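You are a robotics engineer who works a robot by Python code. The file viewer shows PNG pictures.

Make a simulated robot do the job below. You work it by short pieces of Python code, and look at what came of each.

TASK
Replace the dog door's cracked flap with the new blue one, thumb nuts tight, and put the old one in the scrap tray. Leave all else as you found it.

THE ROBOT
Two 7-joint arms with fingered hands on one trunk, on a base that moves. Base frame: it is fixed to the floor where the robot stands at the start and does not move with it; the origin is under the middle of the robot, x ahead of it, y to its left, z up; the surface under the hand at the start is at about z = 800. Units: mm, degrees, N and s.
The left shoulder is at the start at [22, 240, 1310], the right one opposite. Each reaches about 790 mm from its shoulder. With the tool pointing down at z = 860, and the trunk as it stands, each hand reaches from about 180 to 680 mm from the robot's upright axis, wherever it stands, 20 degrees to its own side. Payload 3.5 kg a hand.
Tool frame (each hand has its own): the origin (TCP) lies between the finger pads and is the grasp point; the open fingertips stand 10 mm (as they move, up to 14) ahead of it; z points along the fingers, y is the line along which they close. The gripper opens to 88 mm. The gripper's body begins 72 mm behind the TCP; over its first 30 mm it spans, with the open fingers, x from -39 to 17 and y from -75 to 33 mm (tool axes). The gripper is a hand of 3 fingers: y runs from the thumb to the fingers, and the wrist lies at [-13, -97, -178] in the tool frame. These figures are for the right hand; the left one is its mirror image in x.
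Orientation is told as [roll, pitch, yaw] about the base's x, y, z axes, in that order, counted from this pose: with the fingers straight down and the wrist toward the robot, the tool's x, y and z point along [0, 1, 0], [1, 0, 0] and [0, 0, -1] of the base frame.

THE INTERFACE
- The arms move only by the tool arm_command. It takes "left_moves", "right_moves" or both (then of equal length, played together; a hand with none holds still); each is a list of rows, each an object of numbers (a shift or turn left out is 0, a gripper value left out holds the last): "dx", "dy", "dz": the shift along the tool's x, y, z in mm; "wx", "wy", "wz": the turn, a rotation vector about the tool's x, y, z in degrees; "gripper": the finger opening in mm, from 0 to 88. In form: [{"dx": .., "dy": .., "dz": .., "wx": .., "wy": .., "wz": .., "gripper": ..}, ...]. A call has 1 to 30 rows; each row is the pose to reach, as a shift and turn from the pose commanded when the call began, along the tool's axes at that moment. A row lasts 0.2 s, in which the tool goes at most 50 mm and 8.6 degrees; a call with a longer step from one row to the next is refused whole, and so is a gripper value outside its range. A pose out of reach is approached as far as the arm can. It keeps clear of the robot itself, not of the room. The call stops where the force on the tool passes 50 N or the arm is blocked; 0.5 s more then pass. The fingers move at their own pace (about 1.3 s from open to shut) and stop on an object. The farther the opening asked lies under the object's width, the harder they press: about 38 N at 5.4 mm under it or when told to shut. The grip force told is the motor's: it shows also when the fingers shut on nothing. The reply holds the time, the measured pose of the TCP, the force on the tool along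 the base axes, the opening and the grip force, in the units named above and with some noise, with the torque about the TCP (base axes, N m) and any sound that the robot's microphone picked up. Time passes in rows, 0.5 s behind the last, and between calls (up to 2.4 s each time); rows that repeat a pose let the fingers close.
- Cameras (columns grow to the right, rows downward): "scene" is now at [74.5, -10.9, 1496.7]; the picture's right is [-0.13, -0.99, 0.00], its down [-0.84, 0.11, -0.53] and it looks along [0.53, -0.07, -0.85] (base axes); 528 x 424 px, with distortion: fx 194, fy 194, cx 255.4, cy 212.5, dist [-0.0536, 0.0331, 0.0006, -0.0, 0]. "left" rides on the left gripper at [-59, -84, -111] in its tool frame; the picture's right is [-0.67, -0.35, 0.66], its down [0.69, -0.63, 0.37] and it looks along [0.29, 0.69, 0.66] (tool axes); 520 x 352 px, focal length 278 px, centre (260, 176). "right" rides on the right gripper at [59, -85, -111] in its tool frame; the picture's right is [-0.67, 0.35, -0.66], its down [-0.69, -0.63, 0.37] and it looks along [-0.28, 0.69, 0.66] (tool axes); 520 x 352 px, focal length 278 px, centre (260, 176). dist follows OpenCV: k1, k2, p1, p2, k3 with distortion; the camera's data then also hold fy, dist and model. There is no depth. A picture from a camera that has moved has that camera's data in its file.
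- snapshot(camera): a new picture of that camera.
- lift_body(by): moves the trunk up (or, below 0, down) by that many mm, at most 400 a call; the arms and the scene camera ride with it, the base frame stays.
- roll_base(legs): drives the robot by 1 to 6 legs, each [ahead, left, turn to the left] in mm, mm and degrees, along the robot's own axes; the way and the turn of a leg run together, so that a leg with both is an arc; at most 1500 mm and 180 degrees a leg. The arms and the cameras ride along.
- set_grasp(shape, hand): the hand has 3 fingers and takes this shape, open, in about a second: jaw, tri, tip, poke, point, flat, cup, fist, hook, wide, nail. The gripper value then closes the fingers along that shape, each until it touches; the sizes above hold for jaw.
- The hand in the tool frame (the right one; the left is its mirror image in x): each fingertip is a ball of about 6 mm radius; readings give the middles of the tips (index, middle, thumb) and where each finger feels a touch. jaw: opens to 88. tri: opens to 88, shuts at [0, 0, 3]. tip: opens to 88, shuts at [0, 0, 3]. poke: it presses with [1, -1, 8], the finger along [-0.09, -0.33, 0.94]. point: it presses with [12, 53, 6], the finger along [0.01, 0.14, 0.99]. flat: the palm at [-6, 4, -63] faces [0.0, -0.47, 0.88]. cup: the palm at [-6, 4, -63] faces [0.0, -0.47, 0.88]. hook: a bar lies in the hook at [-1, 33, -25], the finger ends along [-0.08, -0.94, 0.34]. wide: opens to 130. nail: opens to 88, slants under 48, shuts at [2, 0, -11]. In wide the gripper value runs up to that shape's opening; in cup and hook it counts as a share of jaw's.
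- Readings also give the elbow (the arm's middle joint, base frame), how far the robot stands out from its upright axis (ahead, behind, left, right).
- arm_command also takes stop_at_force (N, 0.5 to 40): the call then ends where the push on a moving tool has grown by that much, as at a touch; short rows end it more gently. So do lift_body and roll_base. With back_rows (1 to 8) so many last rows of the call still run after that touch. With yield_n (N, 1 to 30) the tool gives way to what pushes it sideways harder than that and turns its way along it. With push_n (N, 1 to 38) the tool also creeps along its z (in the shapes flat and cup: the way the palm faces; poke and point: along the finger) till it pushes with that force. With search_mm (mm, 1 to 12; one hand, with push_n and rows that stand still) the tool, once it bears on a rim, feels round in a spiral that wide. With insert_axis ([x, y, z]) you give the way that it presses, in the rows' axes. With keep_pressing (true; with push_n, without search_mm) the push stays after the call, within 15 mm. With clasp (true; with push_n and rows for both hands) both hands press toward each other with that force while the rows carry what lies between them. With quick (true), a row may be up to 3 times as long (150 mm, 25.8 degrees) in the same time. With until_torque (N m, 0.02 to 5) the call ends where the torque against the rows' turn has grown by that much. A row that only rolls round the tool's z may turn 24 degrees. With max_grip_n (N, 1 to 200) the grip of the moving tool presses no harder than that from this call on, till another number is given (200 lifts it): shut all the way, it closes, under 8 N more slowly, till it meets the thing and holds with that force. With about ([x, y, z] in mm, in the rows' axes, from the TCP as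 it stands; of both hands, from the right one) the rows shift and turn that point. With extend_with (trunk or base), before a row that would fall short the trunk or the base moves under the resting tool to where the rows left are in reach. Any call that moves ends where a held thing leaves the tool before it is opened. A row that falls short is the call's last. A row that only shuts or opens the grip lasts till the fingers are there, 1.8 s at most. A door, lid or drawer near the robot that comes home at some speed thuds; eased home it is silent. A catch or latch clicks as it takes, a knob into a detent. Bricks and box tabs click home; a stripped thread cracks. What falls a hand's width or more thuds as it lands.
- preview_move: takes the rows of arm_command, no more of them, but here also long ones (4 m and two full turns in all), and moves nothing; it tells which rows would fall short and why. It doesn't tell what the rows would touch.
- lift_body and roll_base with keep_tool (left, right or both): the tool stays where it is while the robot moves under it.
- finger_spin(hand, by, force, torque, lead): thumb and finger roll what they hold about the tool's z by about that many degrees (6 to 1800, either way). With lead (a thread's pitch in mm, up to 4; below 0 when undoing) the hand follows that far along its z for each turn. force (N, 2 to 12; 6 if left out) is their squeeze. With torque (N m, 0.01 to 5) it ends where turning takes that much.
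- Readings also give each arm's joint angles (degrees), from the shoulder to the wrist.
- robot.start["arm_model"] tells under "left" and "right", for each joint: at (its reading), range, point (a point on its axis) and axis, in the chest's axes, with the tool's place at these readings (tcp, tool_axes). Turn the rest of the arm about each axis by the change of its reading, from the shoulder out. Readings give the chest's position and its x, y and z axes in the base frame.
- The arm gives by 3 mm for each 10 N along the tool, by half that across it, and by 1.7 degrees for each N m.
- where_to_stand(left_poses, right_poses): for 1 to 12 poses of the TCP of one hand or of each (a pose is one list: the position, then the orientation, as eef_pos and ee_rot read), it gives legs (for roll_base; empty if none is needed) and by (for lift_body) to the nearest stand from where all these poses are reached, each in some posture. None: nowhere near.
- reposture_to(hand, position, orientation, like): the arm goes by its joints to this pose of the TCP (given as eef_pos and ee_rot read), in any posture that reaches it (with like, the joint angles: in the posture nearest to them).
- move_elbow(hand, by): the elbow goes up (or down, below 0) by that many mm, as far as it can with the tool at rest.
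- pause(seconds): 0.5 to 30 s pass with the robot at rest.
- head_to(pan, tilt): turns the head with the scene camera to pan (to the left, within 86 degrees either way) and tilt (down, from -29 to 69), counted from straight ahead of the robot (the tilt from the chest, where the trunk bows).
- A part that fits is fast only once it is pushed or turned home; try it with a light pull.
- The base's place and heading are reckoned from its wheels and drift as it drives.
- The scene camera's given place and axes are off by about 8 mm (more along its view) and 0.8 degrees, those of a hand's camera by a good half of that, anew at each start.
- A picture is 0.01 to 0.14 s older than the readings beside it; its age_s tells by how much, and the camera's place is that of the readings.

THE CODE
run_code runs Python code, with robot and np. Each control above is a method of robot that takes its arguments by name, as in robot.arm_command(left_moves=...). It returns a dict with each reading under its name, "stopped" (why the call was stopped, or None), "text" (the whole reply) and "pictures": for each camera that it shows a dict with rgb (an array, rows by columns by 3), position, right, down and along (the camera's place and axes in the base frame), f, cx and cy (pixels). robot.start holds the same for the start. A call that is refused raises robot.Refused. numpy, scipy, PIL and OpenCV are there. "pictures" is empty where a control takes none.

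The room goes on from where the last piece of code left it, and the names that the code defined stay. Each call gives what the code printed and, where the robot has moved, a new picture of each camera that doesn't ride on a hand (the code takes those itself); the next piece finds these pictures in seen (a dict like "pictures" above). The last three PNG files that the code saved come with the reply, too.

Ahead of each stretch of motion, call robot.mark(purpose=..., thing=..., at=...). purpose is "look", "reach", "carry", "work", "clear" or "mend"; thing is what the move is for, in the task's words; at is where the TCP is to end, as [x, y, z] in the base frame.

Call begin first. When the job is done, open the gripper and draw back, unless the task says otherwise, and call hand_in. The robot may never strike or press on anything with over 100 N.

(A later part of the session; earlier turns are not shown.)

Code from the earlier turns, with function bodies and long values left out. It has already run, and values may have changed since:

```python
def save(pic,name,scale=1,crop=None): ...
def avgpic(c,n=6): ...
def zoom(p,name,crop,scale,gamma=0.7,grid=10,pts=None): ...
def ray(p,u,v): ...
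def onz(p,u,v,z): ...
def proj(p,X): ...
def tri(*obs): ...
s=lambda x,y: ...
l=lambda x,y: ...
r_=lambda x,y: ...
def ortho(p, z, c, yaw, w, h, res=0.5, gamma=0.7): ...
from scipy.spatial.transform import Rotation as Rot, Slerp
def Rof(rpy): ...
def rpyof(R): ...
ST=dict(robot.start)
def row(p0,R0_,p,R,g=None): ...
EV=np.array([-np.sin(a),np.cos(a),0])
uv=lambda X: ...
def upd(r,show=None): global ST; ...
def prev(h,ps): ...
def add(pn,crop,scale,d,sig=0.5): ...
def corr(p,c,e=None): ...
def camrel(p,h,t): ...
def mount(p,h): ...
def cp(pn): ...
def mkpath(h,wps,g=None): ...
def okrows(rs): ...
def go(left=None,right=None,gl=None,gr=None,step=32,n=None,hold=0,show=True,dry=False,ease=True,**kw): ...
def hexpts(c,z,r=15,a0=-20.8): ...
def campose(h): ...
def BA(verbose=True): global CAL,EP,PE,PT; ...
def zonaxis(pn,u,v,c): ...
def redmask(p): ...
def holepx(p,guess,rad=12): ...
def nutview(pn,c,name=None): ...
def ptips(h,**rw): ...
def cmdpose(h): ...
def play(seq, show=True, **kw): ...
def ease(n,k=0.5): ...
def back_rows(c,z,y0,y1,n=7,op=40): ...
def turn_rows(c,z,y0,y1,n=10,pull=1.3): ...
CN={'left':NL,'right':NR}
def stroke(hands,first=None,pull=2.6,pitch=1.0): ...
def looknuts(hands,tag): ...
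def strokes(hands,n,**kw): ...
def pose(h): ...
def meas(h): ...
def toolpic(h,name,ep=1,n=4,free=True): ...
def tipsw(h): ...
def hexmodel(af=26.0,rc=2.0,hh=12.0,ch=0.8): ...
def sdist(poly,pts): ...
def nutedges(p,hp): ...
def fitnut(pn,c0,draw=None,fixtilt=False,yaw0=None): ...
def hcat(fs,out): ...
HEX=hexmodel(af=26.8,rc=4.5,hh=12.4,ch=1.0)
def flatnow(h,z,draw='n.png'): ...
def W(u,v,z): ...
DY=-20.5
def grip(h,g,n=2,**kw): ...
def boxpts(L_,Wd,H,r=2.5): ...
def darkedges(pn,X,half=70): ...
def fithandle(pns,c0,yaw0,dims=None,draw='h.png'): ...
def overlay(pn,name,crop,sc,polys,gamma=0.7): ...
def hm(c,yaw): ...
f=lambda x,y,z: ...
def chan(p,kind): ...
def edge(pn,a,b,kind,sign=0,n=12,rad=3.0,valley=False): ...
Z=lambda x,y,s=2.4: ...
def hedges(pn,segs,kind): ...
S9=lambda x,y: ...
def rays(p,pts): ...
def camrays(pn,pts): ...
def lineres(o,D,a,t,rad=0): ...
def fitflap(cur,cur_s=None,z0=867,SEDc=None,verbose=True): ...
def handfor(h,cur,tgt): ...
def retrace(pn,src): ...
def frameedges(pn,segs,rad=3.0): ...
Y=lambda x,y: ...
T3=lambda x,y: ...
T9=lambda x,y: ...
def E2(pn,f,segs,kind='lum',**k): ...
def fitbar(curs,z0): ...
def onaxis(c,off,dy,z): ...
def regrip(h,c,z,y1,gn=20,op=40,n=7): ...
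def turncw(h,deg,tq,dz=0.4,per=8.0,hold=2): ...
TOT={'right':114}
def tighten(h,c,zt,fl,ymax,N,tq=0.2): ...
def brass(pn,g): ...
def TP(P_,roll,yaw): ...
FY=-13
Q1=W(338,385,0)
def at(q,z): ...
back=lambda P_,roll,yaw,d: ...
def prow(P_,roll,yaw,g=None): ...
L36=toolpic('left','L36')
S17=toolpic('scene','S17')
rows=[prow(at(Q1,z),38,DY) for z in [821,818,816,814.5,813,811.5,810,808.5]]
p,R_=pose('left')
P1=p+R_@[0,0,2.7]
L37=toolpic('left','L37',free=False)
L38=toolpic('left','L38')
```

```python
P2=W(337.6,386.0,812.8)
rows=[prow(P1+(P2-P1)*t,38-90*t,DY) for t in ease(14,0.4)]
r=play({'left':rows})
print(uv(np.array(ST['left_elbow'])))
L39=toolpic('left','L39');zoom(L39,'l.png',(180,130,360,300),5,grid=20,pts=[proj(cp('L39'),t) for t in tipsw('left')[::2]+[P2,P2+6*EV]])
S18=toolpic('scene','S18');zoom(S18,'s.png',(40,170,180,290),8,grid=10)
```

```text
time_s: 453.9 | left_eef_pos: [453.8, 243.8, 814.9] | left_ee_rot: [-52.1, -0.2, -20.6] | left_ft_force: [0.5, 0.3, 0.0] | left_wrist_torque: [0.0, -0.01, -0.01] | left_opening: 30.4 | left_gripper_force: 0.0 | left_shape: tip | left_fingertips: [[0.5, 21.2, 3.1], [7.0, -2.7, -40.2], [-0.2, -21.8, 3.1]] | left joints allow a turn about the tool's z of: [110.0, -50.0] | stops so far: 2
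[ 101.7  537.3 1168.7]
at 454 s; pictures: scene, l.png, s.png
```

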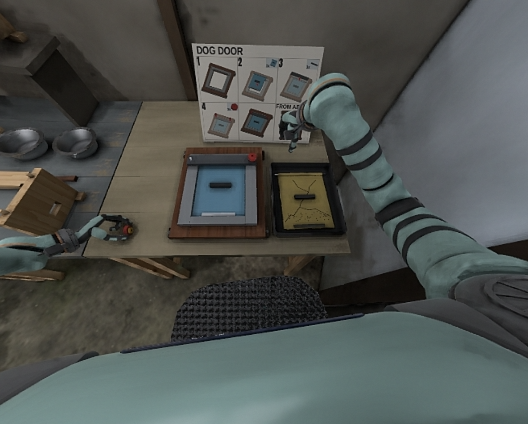

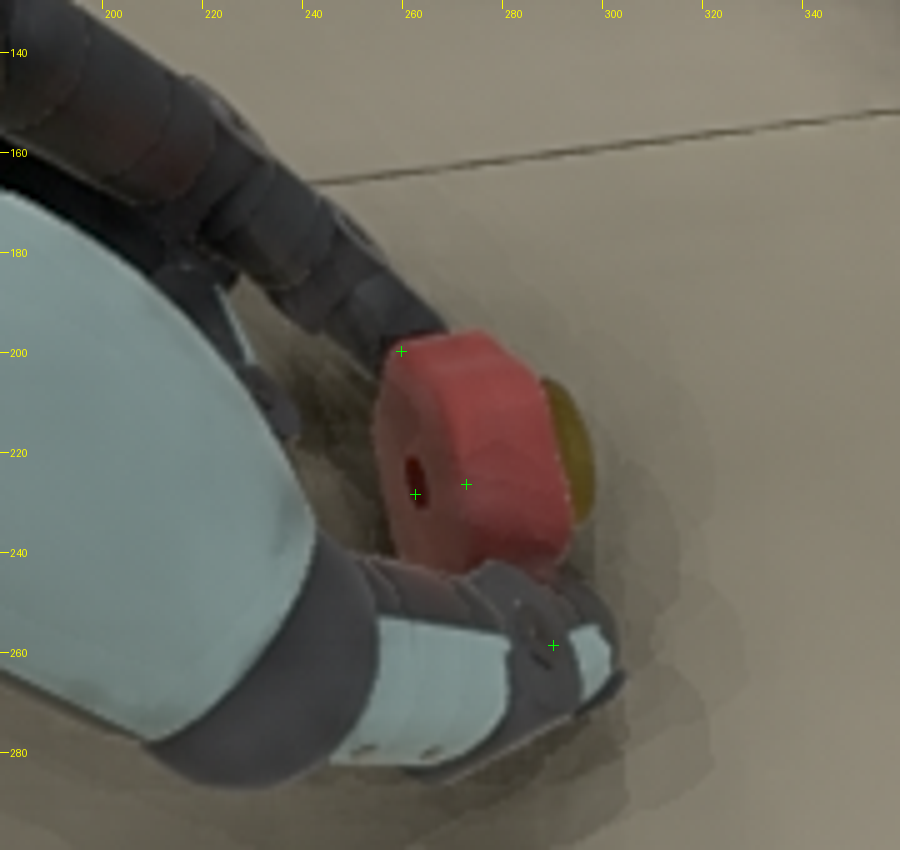

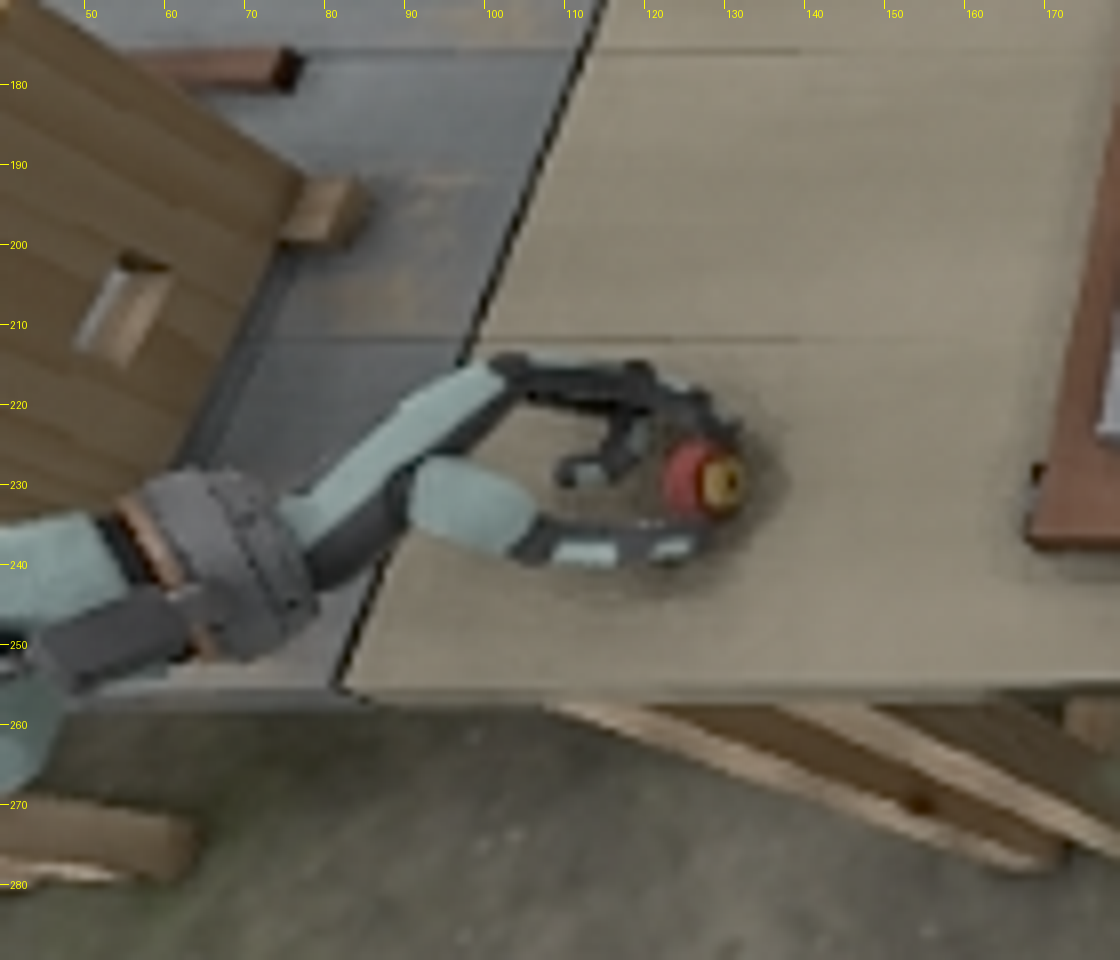

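```python
r=grip('left',0,n=2,max_grip_n=13)
L40=toolpic('left','L40');zoom(L40,'l0.png',(180,130,360,300),5,grid=20)
print(r['left_gripper_force'],r['left_opening'])
if r['left_gripper_force']>5 and r['left_opening']>18:
    rows=[prow(P2+[0,0,4],-52,DY)]+[prow(P2+[0,0,6+6*np.sin(np.pi*t)],-52+90*t,DY) for t in ease(14,0.4)]
    r=play({'left':rows})
    L41=toolpic('left','L41');zoom(L41,'l.png',(180,130,360,300),5,grid=20)
    p,R_=pose('left');Pn=p+R_@[0,0,2.7]
    c,ax,fl,cost=fitnut('L41',Pn+[0,0,6],'n.png');print(uv(c),uv(Pn),np.degrees(ax[:2]),fl,cost)
```

```text
time_s: 455.2 | left_eef_pos: [453.6, 243.4, 814.8] | left_ee_rot: [-52.0, -0.2, -20.4] | left_ft_force: [0.1, -0.3, 0.8] | left_mean force: [-0.07, -0.01, -0.06] | left_wrist_torque: [-0.03, -0.01, 0.02] | left_opening: 24.8 | left_gripper_force: 12.9 | left_shape: tip | left_fingertips: [[-0.1, 18.9, 2.8], [7.6, -3.2, -44.5], [0.4, -17.1, 1.7]] | left_touch: [[0.1, 14.9, 3.5], -, [-0.7, -13.1, 2.7]] | left joints allow a turn about the tool's z of: [110.0, -50.0] | stops so far: 2
12.9 24.8
time_s: 458.7 | left_eef_pos: [451.6, 237.6, 821.4] | left_ee_rot: [37.8, -0.1, -20.6] | left_ft_force: [0.7, -0.4, -0.3] | left_wrist_torque: [-0.02, 0.0, 0.0] | left_opening: 24.7 | left_gripper_force: 13.1 | left_shape: tip | left_fingertips: [[0.2, 18.2, 3.5], [7.1, -2.0, -48.2], [0.4, -17.1, 1.7]] | left_touch: [[-0.2, 15.2, 3.3], -, [0.4, -13.4, 3.1]] | left joints allow a turn about the tool's z of: [310.0, -120.0] | stops so far: 2
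[331.7 380.4 826. ] [337.4 385.9 818.7] [-26.1  22.1] 50.025314318343014 57.960204334150895
at 459 s; pictures: scene, l0.png, l.png, n.png
```

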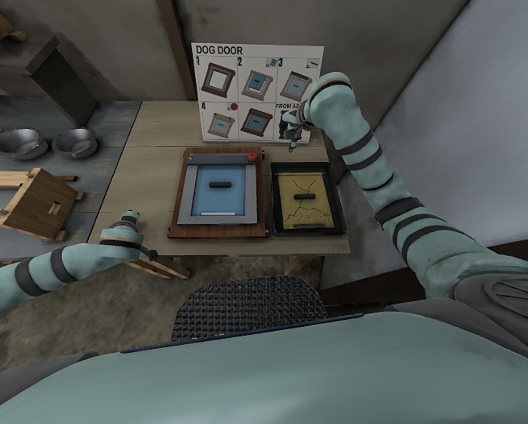

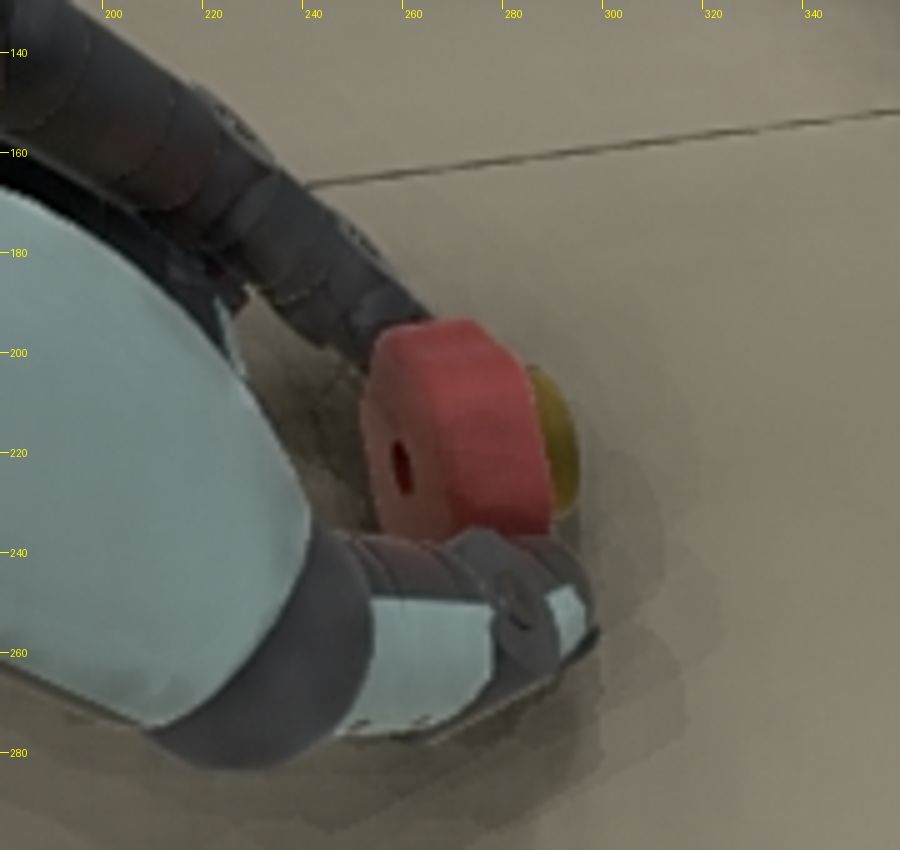

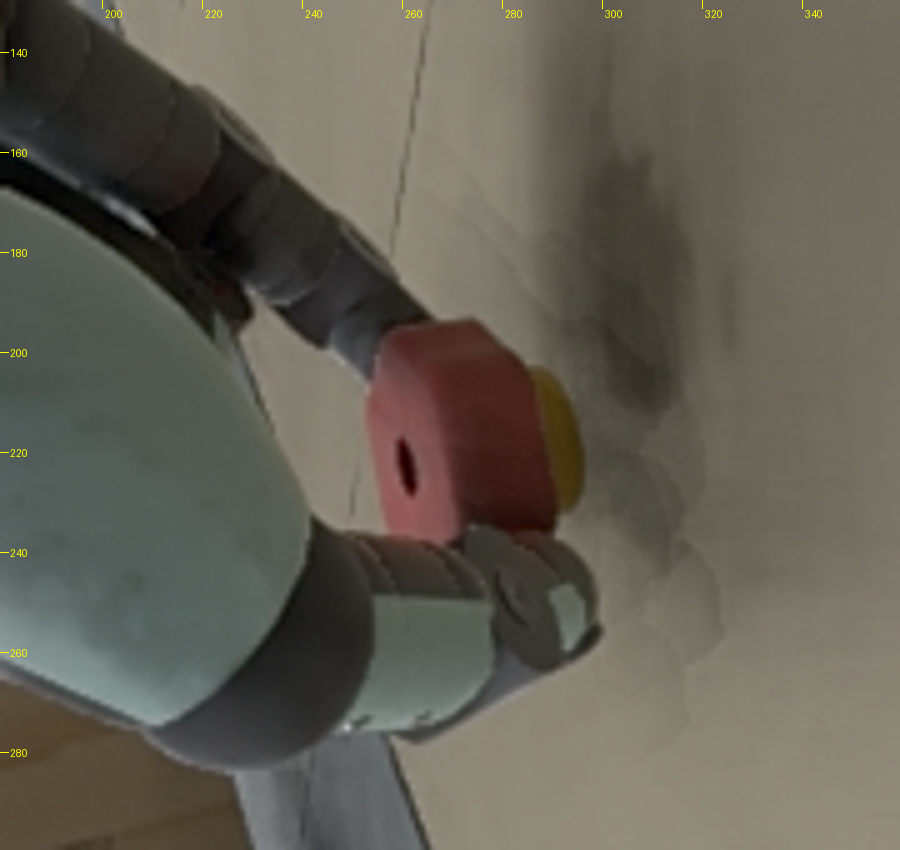

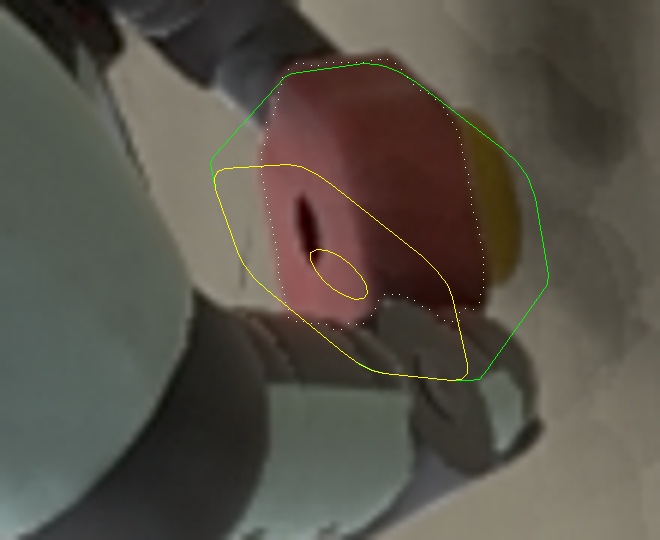

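```python
c=onz(cp('L41'),180+406/5-.5,130+467/5-.5,Pn[2]+6.5);print(uv(c))
c=Pn+[0,0,6];q=proj(cp('L41'),c);o,d=ray(cp('L41'),180+406/5-.5,130+467/5-.5);c=o+d*np.linalg.norm(c-o);print(uv(c))
overlay('L41','l0.png',(220,170,330,270),7,[(Rot.from_euler('z',DY+30,degrees=True).apply(HEX)+c,True),(Rot.from_euler('z',DY+30,degrees=True).apply(HEX[:24])+c,True)])
rows=[prow(at(P2,z),38,DY) for z in [816,814,812.5,811,809.5,808,806.5]]
r=play({'left':rows},stop_at_force=2.5)
p,R_=pose('left');P3=p+R_@[0,0,2.7];print(uv(P3))
r=grip('left',38,n=1)
L42=toolpic('left','L42');zoom(L42,'l.png',(180,130,360,300),5,grid=20)
```

```text
[340.1 384.6 825.2]
[339.9 384.3 825.3]
STOPPED: stopped in row 7 (left hand): the force on the tool changed by as much as was asked; the commanded pose now lies on the row's line, as far along as the tool got
time_s: 460.7 | left_eef_pos: [452.9, 240.0, 811.8] | left_ee_rot: [37.8, -0.1, -20.6] | left_ft_force: [-0.1, -0.3, 1.0] | left_wrist_torque: [0.0, 0.0, -0.02] | left_opening: 24.4 | left_gripper_force: 12.7 | left_shape: tip | left_fingertips: [[0.2, 18.2, 3.5], [7.1, -2.0, -48.2], [0.4, -17.1, 1.7]] | left_touch: [[-0.8, 15.3, 2.5], -, [0.3, -13.1, 3.8]] | left joints allow a turn about the tool's z of: [320.0, -120.0] | stops so far: 2 | stopped in row 7 (left hand): the force on the tool changed by as much as was asked; the commanded pose now lies on the row's line, as far along as the tool got
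[337.8 385.9 808.9]
time_s: 462.1 | left_eef_pos: [452.9, 240.2, 811.6] | left_ee_rot: [37.8, -0.1, -20.6] | left_ft_force: [0.6, -0.3, 0.4] | left_mean force: [-0.14, -0.18, 0.35] | left_wrist_torque: [-0.02, 0.02, -0.05] | left_opening: 37.5 | left_gripper_force: 0.1 | left_shape: tip | left_fingertips: [[0.1, 25.5, 2.3], [6.9, -2.5, -40.0], [0.1, -25.6, 3.6]] | left joints allow a turn about the tool's z of: [320.0, -120.0] | stops so far: 2
at 462 s; pictures: scene, l0.png, l.png
```

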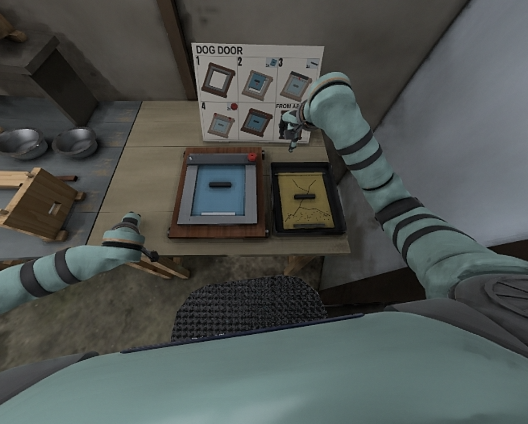

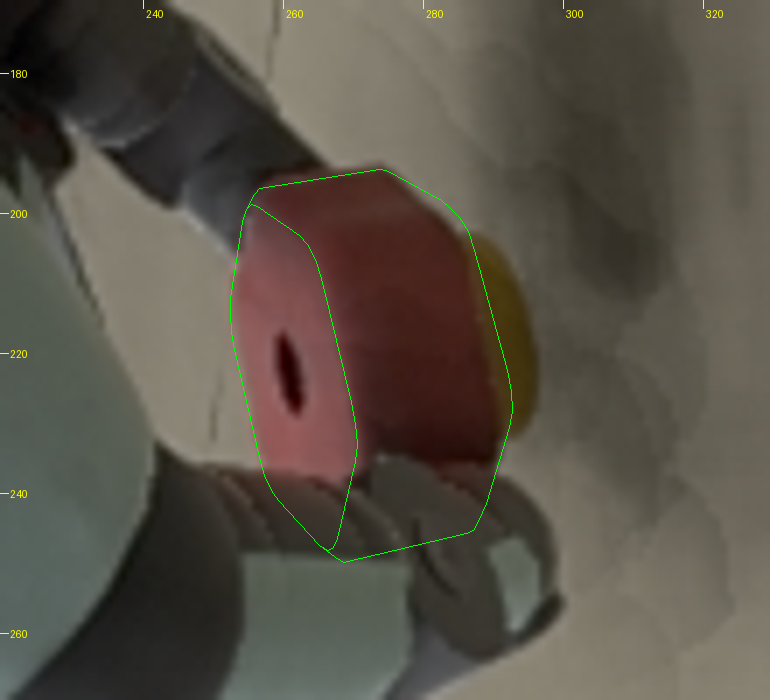

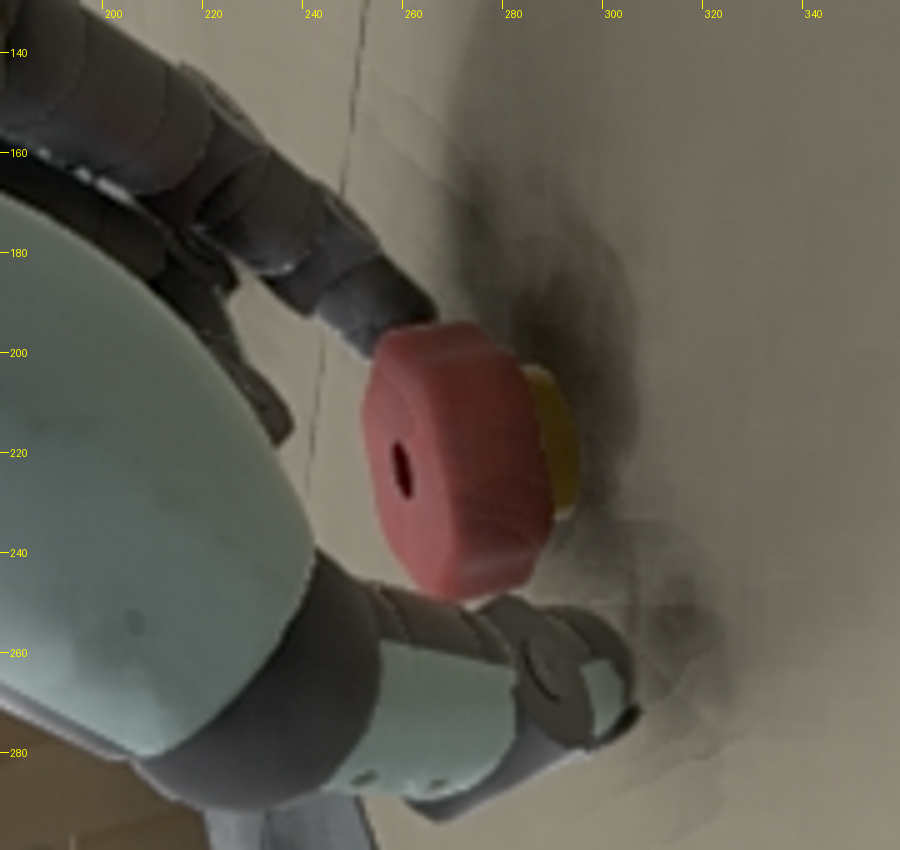

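```python
P4=W(339.0,385.6,811)
robot.mark(purpose='reach',thing='left thumb nut',at=[float(P4[0]),float(P4[1]),813.7])
rows=[prow(P3+(P4-P3)*t,38-38*t,DY) for t in ease(6,0.4)]
r=play({'left':rows})
L43=toolpic('left','L43');hp=holepx(L43,proj(cp('L43'),at(P4,816.5)))[0];print(hp,uv(onz(cp('L43'),*hp,816.5)),uv(pose('left')[0]))
c,ax,fl,cost=fitnut('L43',at(P4,816.5),'/tmp/a.png');print(uv(c),np.degrees(ax[:2]),fl,cost)
r=grip('left',0,n=2,max_grip_n=12)
L44=toolpic('left','L44');hp=holepx(L44,proj(cp('L44'),at(P4,816.5)))[0];print(hp,uv(onz(cp('L44'),*hp,816.5)))
c,ax,fl,cost=fitnut('L44',at(P4,816.5),'/tmp/b.png');print(uv(c),np.degrees(ax[:2]),fl,cost);hcat(['/tmp/a.png','/tmp/b.png'],'n.png')
SL=np.array([616.1,-4.6,869.2]);print(uv(np.array(ST['left_elbow'])),ST['left_joint angles'])
prev('left',[[*W(345,380,860),0,0,DY],[*W(470,300,905),0,0,10],[SL[0],SL[1],894,0,0,45],[SL[0],SL[1],874,0,0,45],[SL[0],SL[1],874,0,0,0],[SL[0],SL[1],874,0,0,-40],[SL[0],SL[1],874,0,0,-80]])
```

```text
time_s: 463.8 | left_eef_pos: [453.7, 239.2, 814.7] | left_ee_rot: [0.1, 0.0, -20.4] | left_ft_force: [0.7, -0.7, 0.1] | left_wrist_torque: [0.0, 0.0, 0.01] | left_opening: 37.9 | left_gripper_force: 0.1 | left_shape: tip | left_fingertips: [[0.1, 25.5, 2.3], [6.7, -4.0, -40.1], [0.1, -25.6, 3.6]] | left joints allow a turn about the tool's z of: [20.0, -80.0] | stops so far: 2
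[267.1 222.9] [338.7 385.1 816.5] [339.4 385.6 813.5]
[340.1 386.  814.8] [-2.1  1.4] 29.976920836753408 10.957620860744267
time_s: 465.3 | left_eef_pos: [453.5, 239.0, 814.9] | left_ee_rot: [0.1, 0.0, -20.4] | left_ft_force: [-0.3, 0.4, 0.4] | left_mean force: [0.27, 0.25, 0.09] | left_wrist_torque: [0.04, -0.01, 0.02] | left_opening: 22.0 | left_gripper_force: 11.7 | left_shape: tip | left_fingertips: [[-0.3, 16.8, 3.4], [7.1, -2.9, -45.9], [-0.1, -18.8, 2.0]] | left_touch: [[-0.4, 14.4, 3.4], -, [0.3, -15.1, 2.4]] | left joints allow a turn about the tool's z of: [20.0, -80.0] | stops so far: 2
[266.6 222.1] [339.8 385.1 816.5]
[340.4 385.5 815.8] [-3.4  3.7] 28.70369532971212 25.067900583687408
[  43.1  545.3 1139.3] [19.2, 86.9, -50.0, 125.4, 35.7, -46.8, 81.4]
left [np.float64(616.1), np.float64(-4.6), 874, 0, 0, -80] every row is in reach
at 465 s; pictures: scene, a.png, b.png, n.png
```

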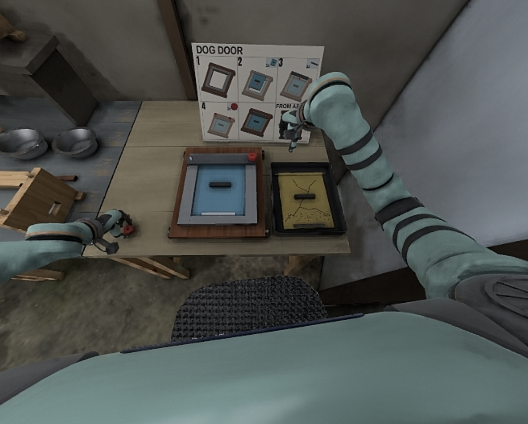

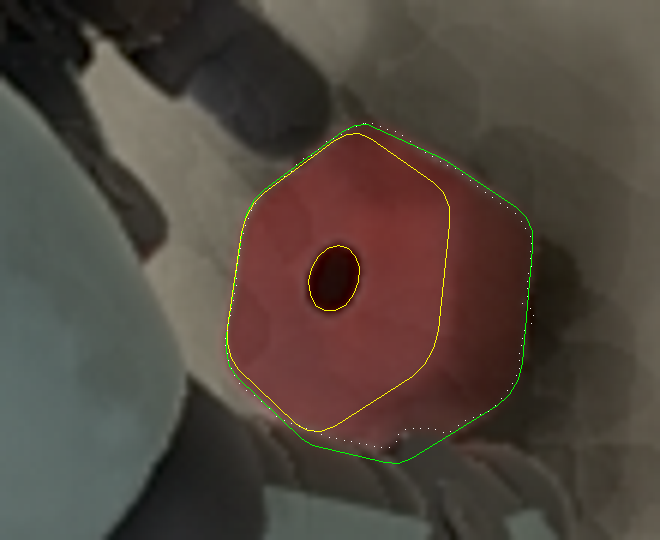

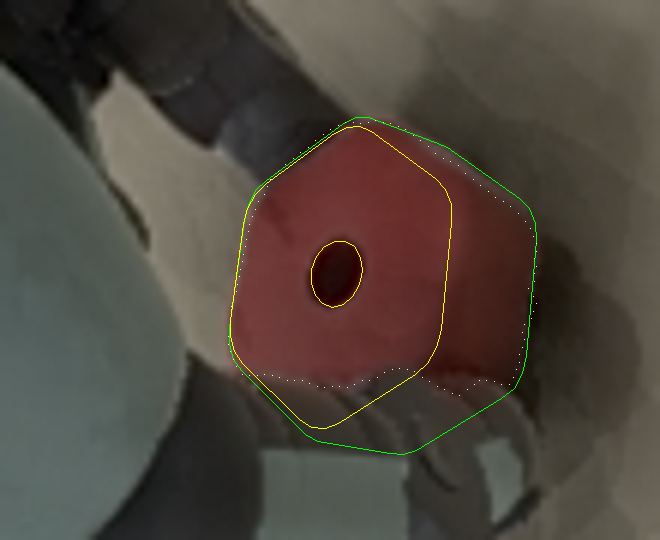

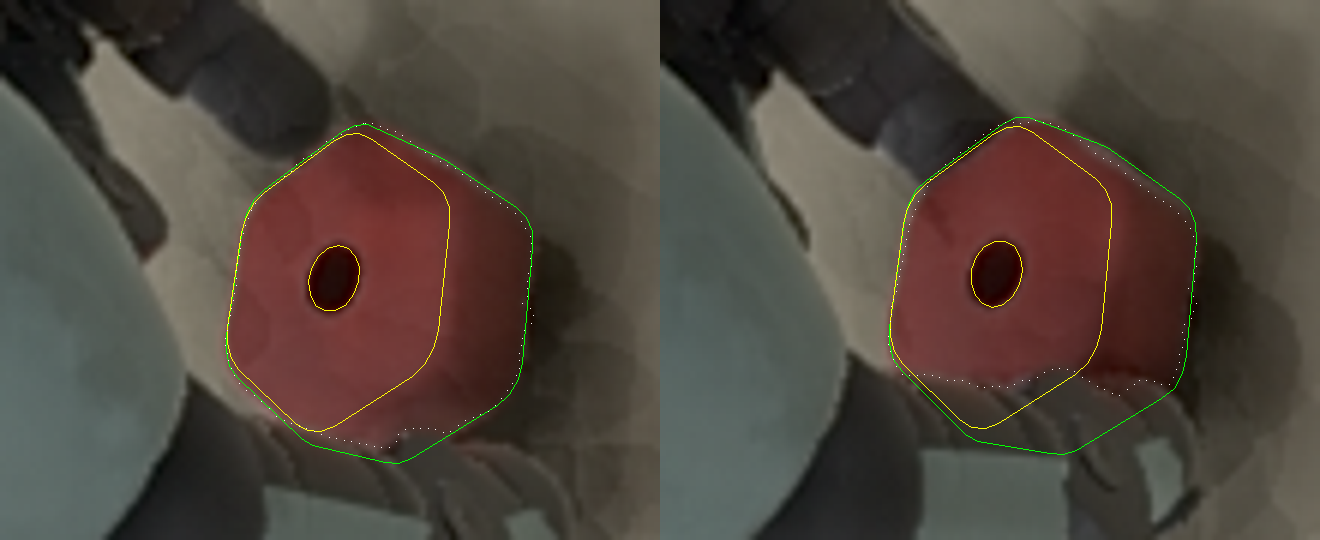

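```python
robot.mark(purpose='carry',thing='left thumb nut',at=[float(SL[0]),float(SL[1]),875])
r=go(left=[[*W(350,378,852),-18],[*W(480,300,905),15],[SL[0],SL[1],894,45]],step=30)
print(uv(np.array(ST['left_elbow'])))
L45=toolpic('left','L45');hp=holepx(L45,proj(cp('L45'),pose('left')[0]+[0,0,3]))[0];print('hole',hp,[onz(cp('L45'),*hp,z) for z in (895.5,896.5,897.5)],pose('left')[0])
c,ax,fl,cost=fitnut('L45',pose('left')[0]+[0,0,2.5],'n.png');print(c,np.degrees(ax[:2]),fl,cost)
zoom(L45,'l.png',(200,120,440,320),4.5,grid=20,pts=[proj(cp('L45'),[SL[0],SL[1],z]) for z in (856.5,869.2)]+[proj(cp('L45'),PT[k]) for k in ['frameFL','woodFL','frameSeamL','barFLt']])
R28=toolpic('right','R28');print(proj(cp('R28'),SL))
```

```text
time_s: 469.3 | left_eef_pos: [616.0, -6.1, 894.0] | left_ee_rot: [0.1, -0.1, 45.0] | left_ft_force: [0.4, -0.5, 0.2] | left_wrist_torque: [0.01, 0.0, 0.0] | left_opening: 23.8 | left_gripper_force: 12.1 | left_shape: tip | left_fingertips: [[-1.1, 16.3, 2.7], [7.0, -2.8, -49.2], [-1.1, -18.6, 1.7]] | left_touch: [[-0.9, 14.2, 3.2], -, [-1.2, -15.6, 1.2]] | left joints allow a turn about the tool's z of: [160.0, -20.0] | stops so far: 2
[ 308.5  319.3 1080.9]
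hole [267.7 221.5] [array([617.4,  -4.4, 895.5]), array([617.2,  -5.3, 896.5]), array([617. ,  -6.2, 897.5])] [616.   -4.6 893.8]
[617.5  -3.9 895. ] [-7.  -0.8] 32.396732877259666 26.01497246527781
[ 15.2 -80.3]
at 469 s; pictures: scene, n.png, l.png
```

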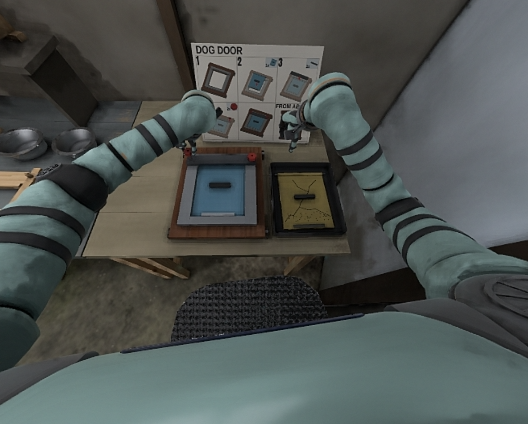

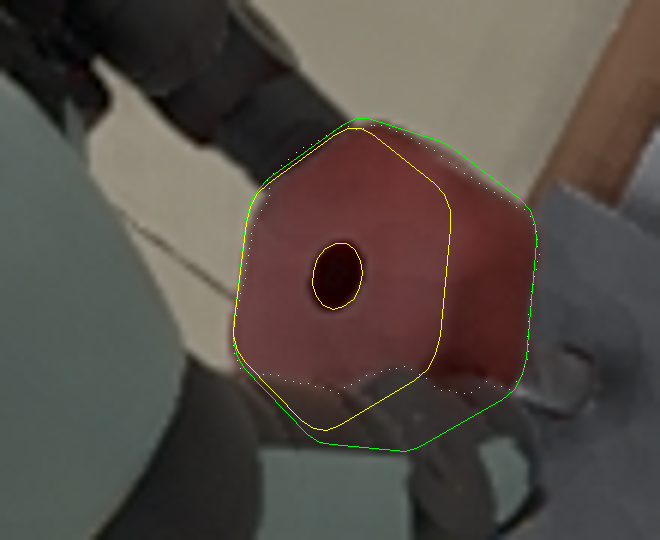

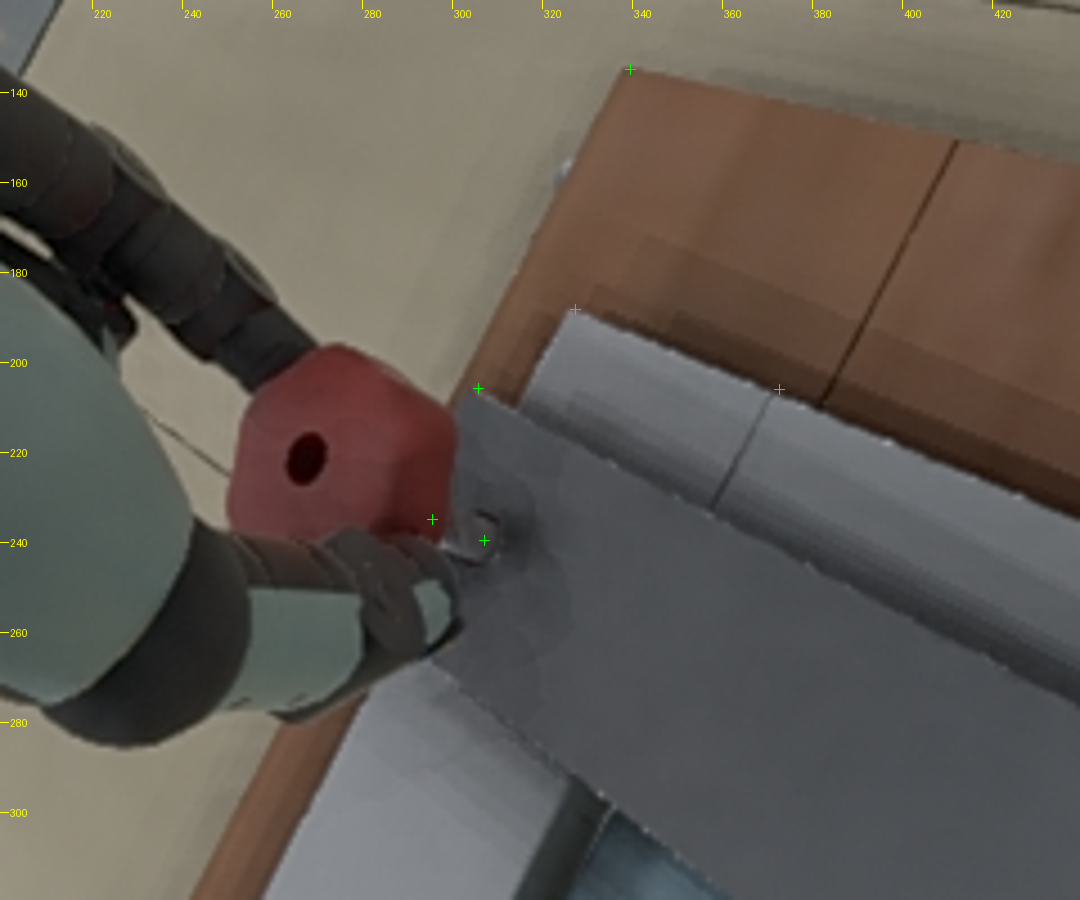

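```python
p=pose('left')[0];cx=p[:2]+[-1.6,0.8]
rows=[([cx[0],cx[1],z],[0,0,45],None) for z in [890,886.5,884.5,883,881.5,880,878.5,877,875.5,874,872.5]]
r=play({'left':rows},stop_at_force=3)
print(pose('left')[0])
L46=toolpic('left','L46',free=False);hp=holepx(L46,proj(cp('L46'),pose('left')[0]+[0,0,3]))[0];print('hole',hp,zonaxis('L46',*hp,SL))
c,ax,fl,cost=fitnut('L46',pose('left')[0]+[0,0,3],'n.png');print(c,np.degrees(ax[:2]),fl,cost)
zoom(L46,'l.png',(200,120,440,320),4.5,grid=20,pts=[proj(cp('L46'),[SL[0],SL[1],z]) for z in (874,879.3)]+[proj(cp('L46'),PT[k]) for k in ['frameFL','woodFL','frameSeamL','barFLt']])
```

```text
STOPPED: stopped in row 11 (left hand): the force on the tool changed by as much as was asked; the commanded pose now lies on the row's line, as far along as the tool got
time_s: 472.2 | left_eef_pos: [615.0, -2.8, 874.1] | left_ee_rot: [0.1, -0.1, 45.0] | left_ft_force: [3.1, -0.2, 1.0] | left_wrist_torque: [0.03, -0.01, -0.01] | left_opening: 23.7 | left_gripper_force: 11.8 | left_shape: tip | left_fingertips: [[-1.1, 17.0, 3.1], [7.0, -2.8, -49.2], [-1.5, -18.2, 2.0]] | left_touch: [[-0.8, 13.9, 2.9], -, [-1.6, -14.1, 2.4]] | left joints allow a turn about the tool's z of: [160.0, -20.0] | stops so far: 2 | stopped in row 11 (left hand): the force on the tool changed by as much as was asked; the commanded pose now lies on the row's line, as far along as the tool got
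[614.6  -3.7 874.3]
hole [268.1 219.8] (array([616.7,  -4.7, 876.3]), np.float64(0.5773629164640173))
[616.1  -7.7 879.3] [-6.6  0.8] 33.57999512464441 37.321674002916296
at 472 s; pictures: scene, n.png, l.png
```

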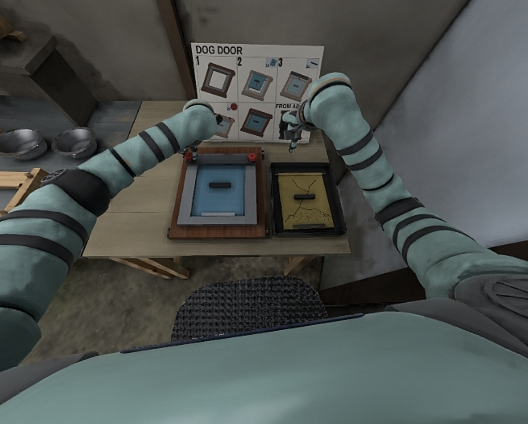

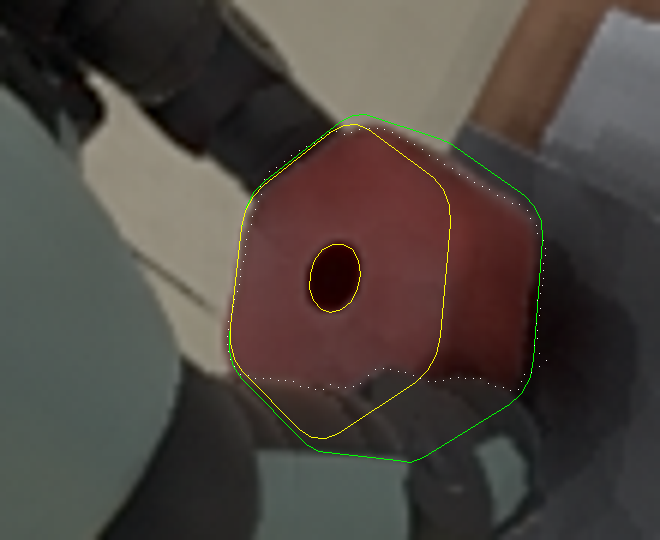

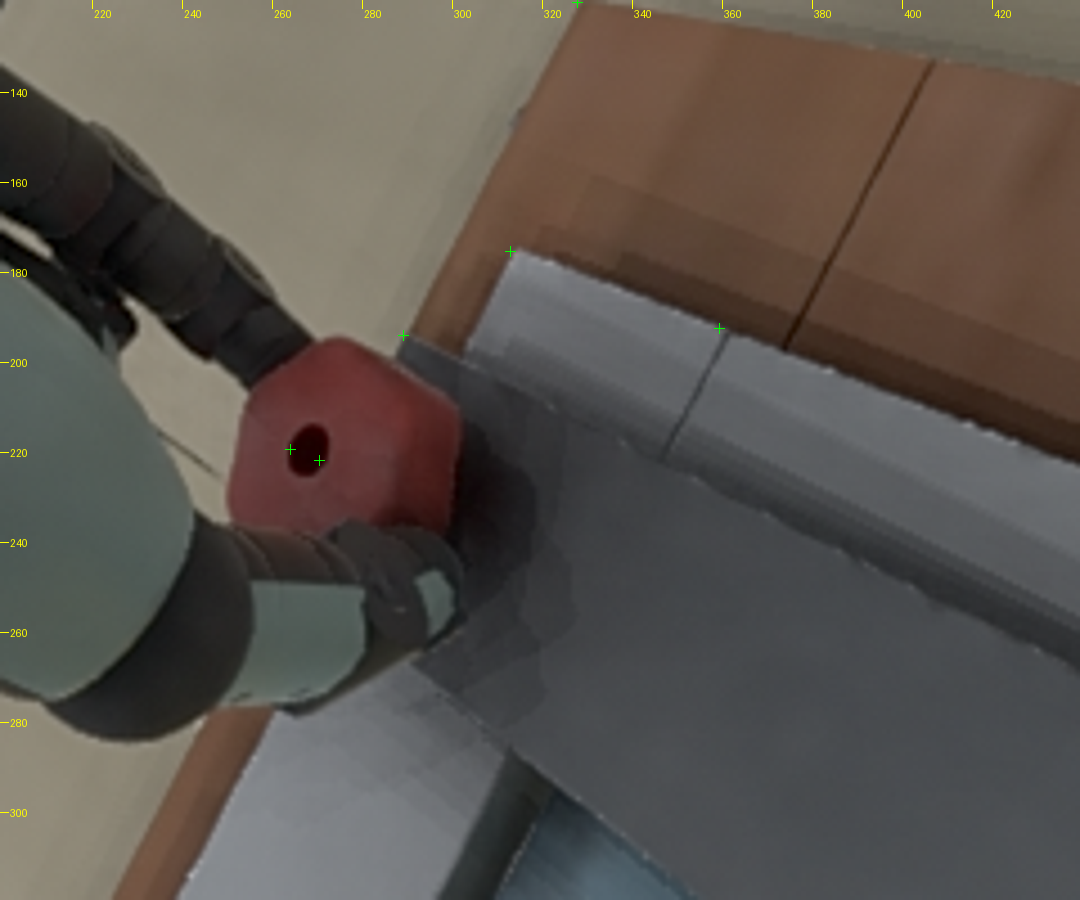

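```python
robot.mark(purpose='work',thing='left thumb nut',at=[float(SL[0]),float(SL[1]),871])
SLc=np.array([616.4,-4.3,869.2])
p0=pose('left')[0];off=(p0-SLc)*[1,1,0]*0.6
rows=[(onaxis(SLc,off,-115*t,p0[2]-0.6*t),[0,0,45-115*t],None) for t in ease(17,0.15)]
r=play({'left':rows},until_torque=0.2)
if not r['stopped']:
    r=upd(robot.arm_command(left_moves=[{'dz':-3.5}]*3),'left')
print(uv(np.array(ST['left_elbow'])))
CN['left']=SLc;fl=flatnow('left',877)
```

```text
time_s: 476.0 | left_eef_pos: [616.8, -4.5, 873.5] | left_ee_rot: [0.0, -0.2, -69.9] | left_ft_force: [1.8, -2.9, 0.4] | left_wrist_torque: [-0.05, -0.02, 0.09] | left_opening: 23.7 | left_gripper_force: 12.2 | left_shape: tip | left_fingertips: [[-1.2, 18.2, 2.4], [7.0, -2.8, -49.2], [-1.5, -18.1, 2.4]] | left_touch: [[-0.5, 15.3, 3.1], -, [-0.5, -13.9, 2.2]] | left joints allow a turn about the tool's z of: [50.0, -130.0] | stops so far: 2
time_s: 476.6 | left_eef_pos: [616.2, -3.7, 875.6] | left_ee_rot: [0.0, -0.2, -69.8] | left_ft_force: [0.0, -2.7, -4.5] | left_mean force: [0.18, -1.74, -4.04] | left_wrist_torque: [0.0, -0.01, 0.05] | left_opening: 23.6 | left_gripper_force: 12.2 | left_shape: tip | left_fingertips: [[-1.2, 18.2, 2.4], [7.0, -2.8, -49.2], [-1.5, -18.1, 2.4]] | left_touch: [[0.0, 15.3, 3.2], -, [0.3, -14.3, 1.5]] | left joints allow a turn about the tool's z of: [50.0, -130.0] | stops so far: 2
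[ 263.1  418.1 1091.5]
   flat 38.4 top [616.5  -4.1 878.6] tilt [-0.6  2.3] cost 31
at 477 s; pictures: scene, n.png
```

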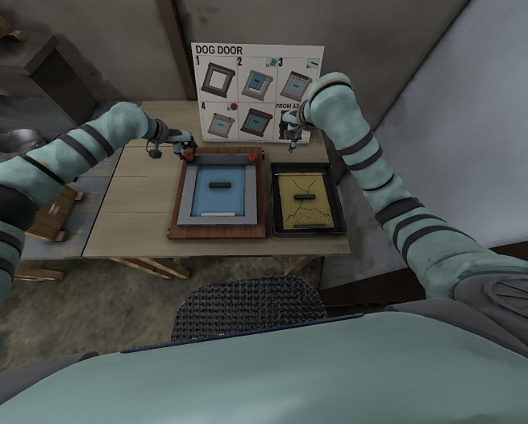

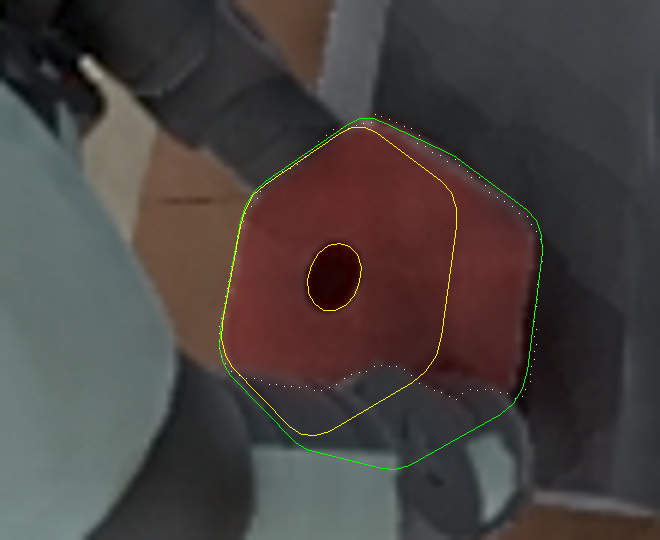

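```python
print(pose('left'), cmdpose('left'))
print(TOT, CN)
```

```text
(array([617.3,  -3.6, 877.1]), array([[ 0.9,  0.3, -0. ],
       [ 0.3, -0.9,  0. ],
       [ 0. , -0. , -1. ]])) (array([617.3,  -3.6, 877.1]), array([[ 0.9,  0.3, -0. ],
       [ 0.3, -0.9,  0. ],
       [ 0. , -0. , -1. ]]))
{'right': np.float64(1526.2564874964078)} {'left': array([616.4,  -4.3, 869.2]), 'right': array([ 543.1, -199.4,  869.2])}
at 477 s; pictures: scene
```

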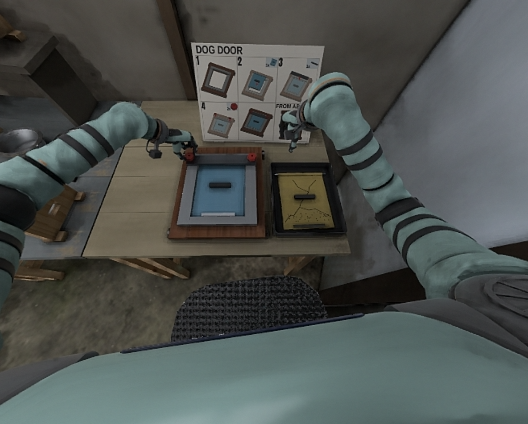

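```python
robot.mark(purpose='work',thing='left thumb nut',at=[616.4,-4.3,871])
TOT['left']=115
zt,fl,r=tighten('left',SLc,877.8,45,55,3)
print(zt,fl,TOT,r['stopped'],r['left_joints'] if 'left_joints' in r else [k for k in r])
```

```text
left t 485.3 pos [615.9, -5.4, 876.0] [-0.1, -0.2, -75.2] F [0.88, -3.31, 2.18] T [-0.03, -0.03, -0.01] op 19.6 20.0 elbow [ 264.7  416.2 1087.2] []
   flat 36.7 top [616.1  -4.8 877.2] tilt [0.5 1.6] cost 33
left t 493.1 pos [616.4, -4.7, 874.5] [0.1, 0.0, -83.3] F [-0.4, -2.0, 0.04] T [-0.05, 0.04, 0.05] op 21.3 19.7 elbow [ 272.6  407.1 1088.5] []
   flat 27.4 top [616.3  -4.8 874.9] tilt [2.1 2.9] cost 29
left t 501.2 pos [615.3, -5.2, 874.1] [0.3, -0.1, -92.8] F [2.01, -1.44, -0.1] T [-0.01, -0.02, 0.03] op 20.7 20.0 elbow [ 279.8  389.5 1092.8] []
   flat 37.7 top [616.7  -4.7 875.7] tilt [-1.1  0.3] cost 27
876.5400000000001 37.717070343482355 {'right': np.float64(1526.2564874964078), 'left': np.float64(475.36093184244436)} None ['stopped', 'text', 'time_s', 'left_eef_pos', 'left_ee_rot', 'left_ft_force', 'left_mean force', 'left_wrist_torque', 'left_opening', 'left_gripper_force', 'left_shape', 'left_fingertips', 'left_touch', 'left_joint angles', 'left_elbow', 'right_eef_pos', 'right_ee_rot', 'right_ft_force', 'right_mean force', 'right_wrist_torque', 'right_opening', 'right_gripper_force', 'right_shape', 'right_fingertips', 'right_joint angles', 'right_elbow', "left joints allow a turn about the tool's z of", 'trunk travel left (down, up)', 'robot x, y, heading', 'stands out', 'chest position', 'chest axes', 'head pan, tilt', 'stops so far', 'pictures']
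at 501 s; pictures: scene, n.png
```

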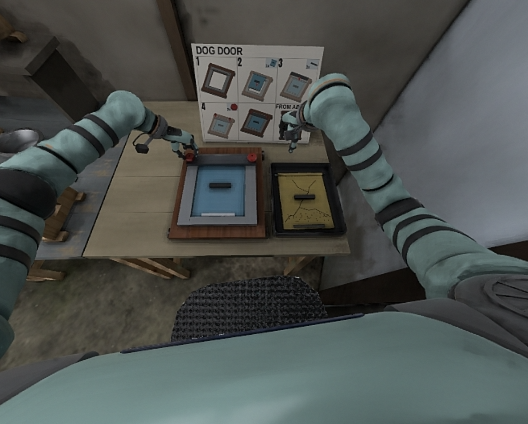

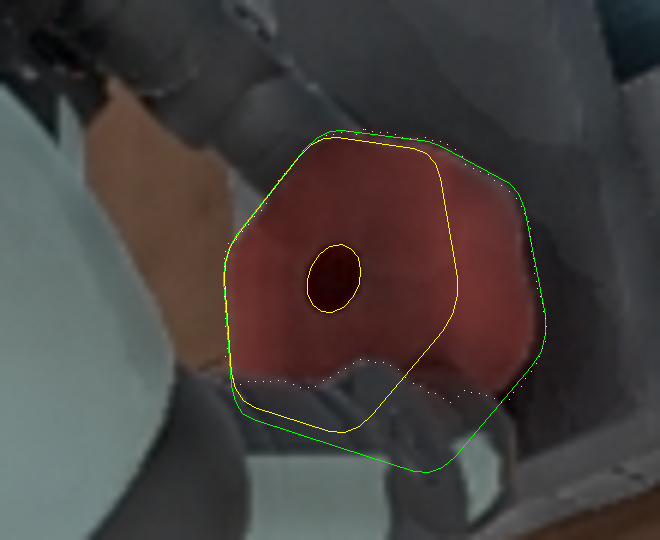

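```python
def runL(zt,N,y1=45,tq=0.2):
    for i in range(N):
        r=regrip('left',SLc,zt-3.5,y1)
        if r['stopped']: print('regrip stopped',r['stopped']);break
        print('  grip op',r['left_opening'],'yaw',r['left_ee_rot'][2])
        r=turncw('left',120,tq);zt-=0.42
        TOT['left']+=y1-r['left_ee_rot'][2]
        fl=flatnow('left',zt)
        if r['stopped']: print(r['stopped']);break
    return zt,fl,r
zt,fl,r=runL(zt,4)
print(zt,fl,TOT,r['stopped'],r['left_joint angles'])
```

```text
grip op 26.3 yaw 44.9
left t 509.1 pos [617.7, -4.0, 872.8] [0.0, -0.2, -74.9] F [1.48, -2.26, 0.44] T [0.02, -0.02, 0.04] op 22.5 20.2 elbow [ 270.   416.  1109.1] []
   flat 33.9 top [616.2  -4.7 875.6] tilt [0.5 1.4] cost 28
  grip op 22.1 yaw 44.9
left t 517.0 pos [615.9, -3.9, 871.2] [-0.4, 0.0, -74.8] F [2.02, -0.12, 0.18] T [0.0, -0.02, 0.03] op 20.2 20.1 elbow [ 272.2  417.6 1111.1] []
   flat 38.1 top [616.5  -4.3 874.7] tilt [1.1 2.3] cost 44
  grip op 20.8 yaw 45.1
left t 525.1 pos [615.6, -4.2, 872.3] [0.1, -0.2, -75.0] F [-0.2, -1.82, 0.35] T [-0.03, 0.0, -0.02] op 19.4 20.2 elbow [ 273.3  416.7 1120.6] []
   flat 33.2 top [615.7  -5.2 874.7] tilt [2.1 3.6] cost 33
  grip op 20.7 yaw 44.8
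left t 533.4 pos [616.7, -5.0, 871.0] [-0.2, -0.1, -75.0] F [-0.28, -0.92, -0.34] T [-0.02, 0.03, 0.03] op 21.0 20.1 elbow [ 273.8  415.  1126.2] []
   flat 36.4 top [615.7  -5.2 875.4] tilt [1.  3.2] cost 32
874.8600000000002 36.38662908106915 {'right': np.float64(1526.2564874964078), 'left': np.float64(955.0609318424443)} None [73.0, 47.8, -74.6, 70.0, 118.2, -49.9, -21.9]
at 533 s; pictures: scene, n.png
```

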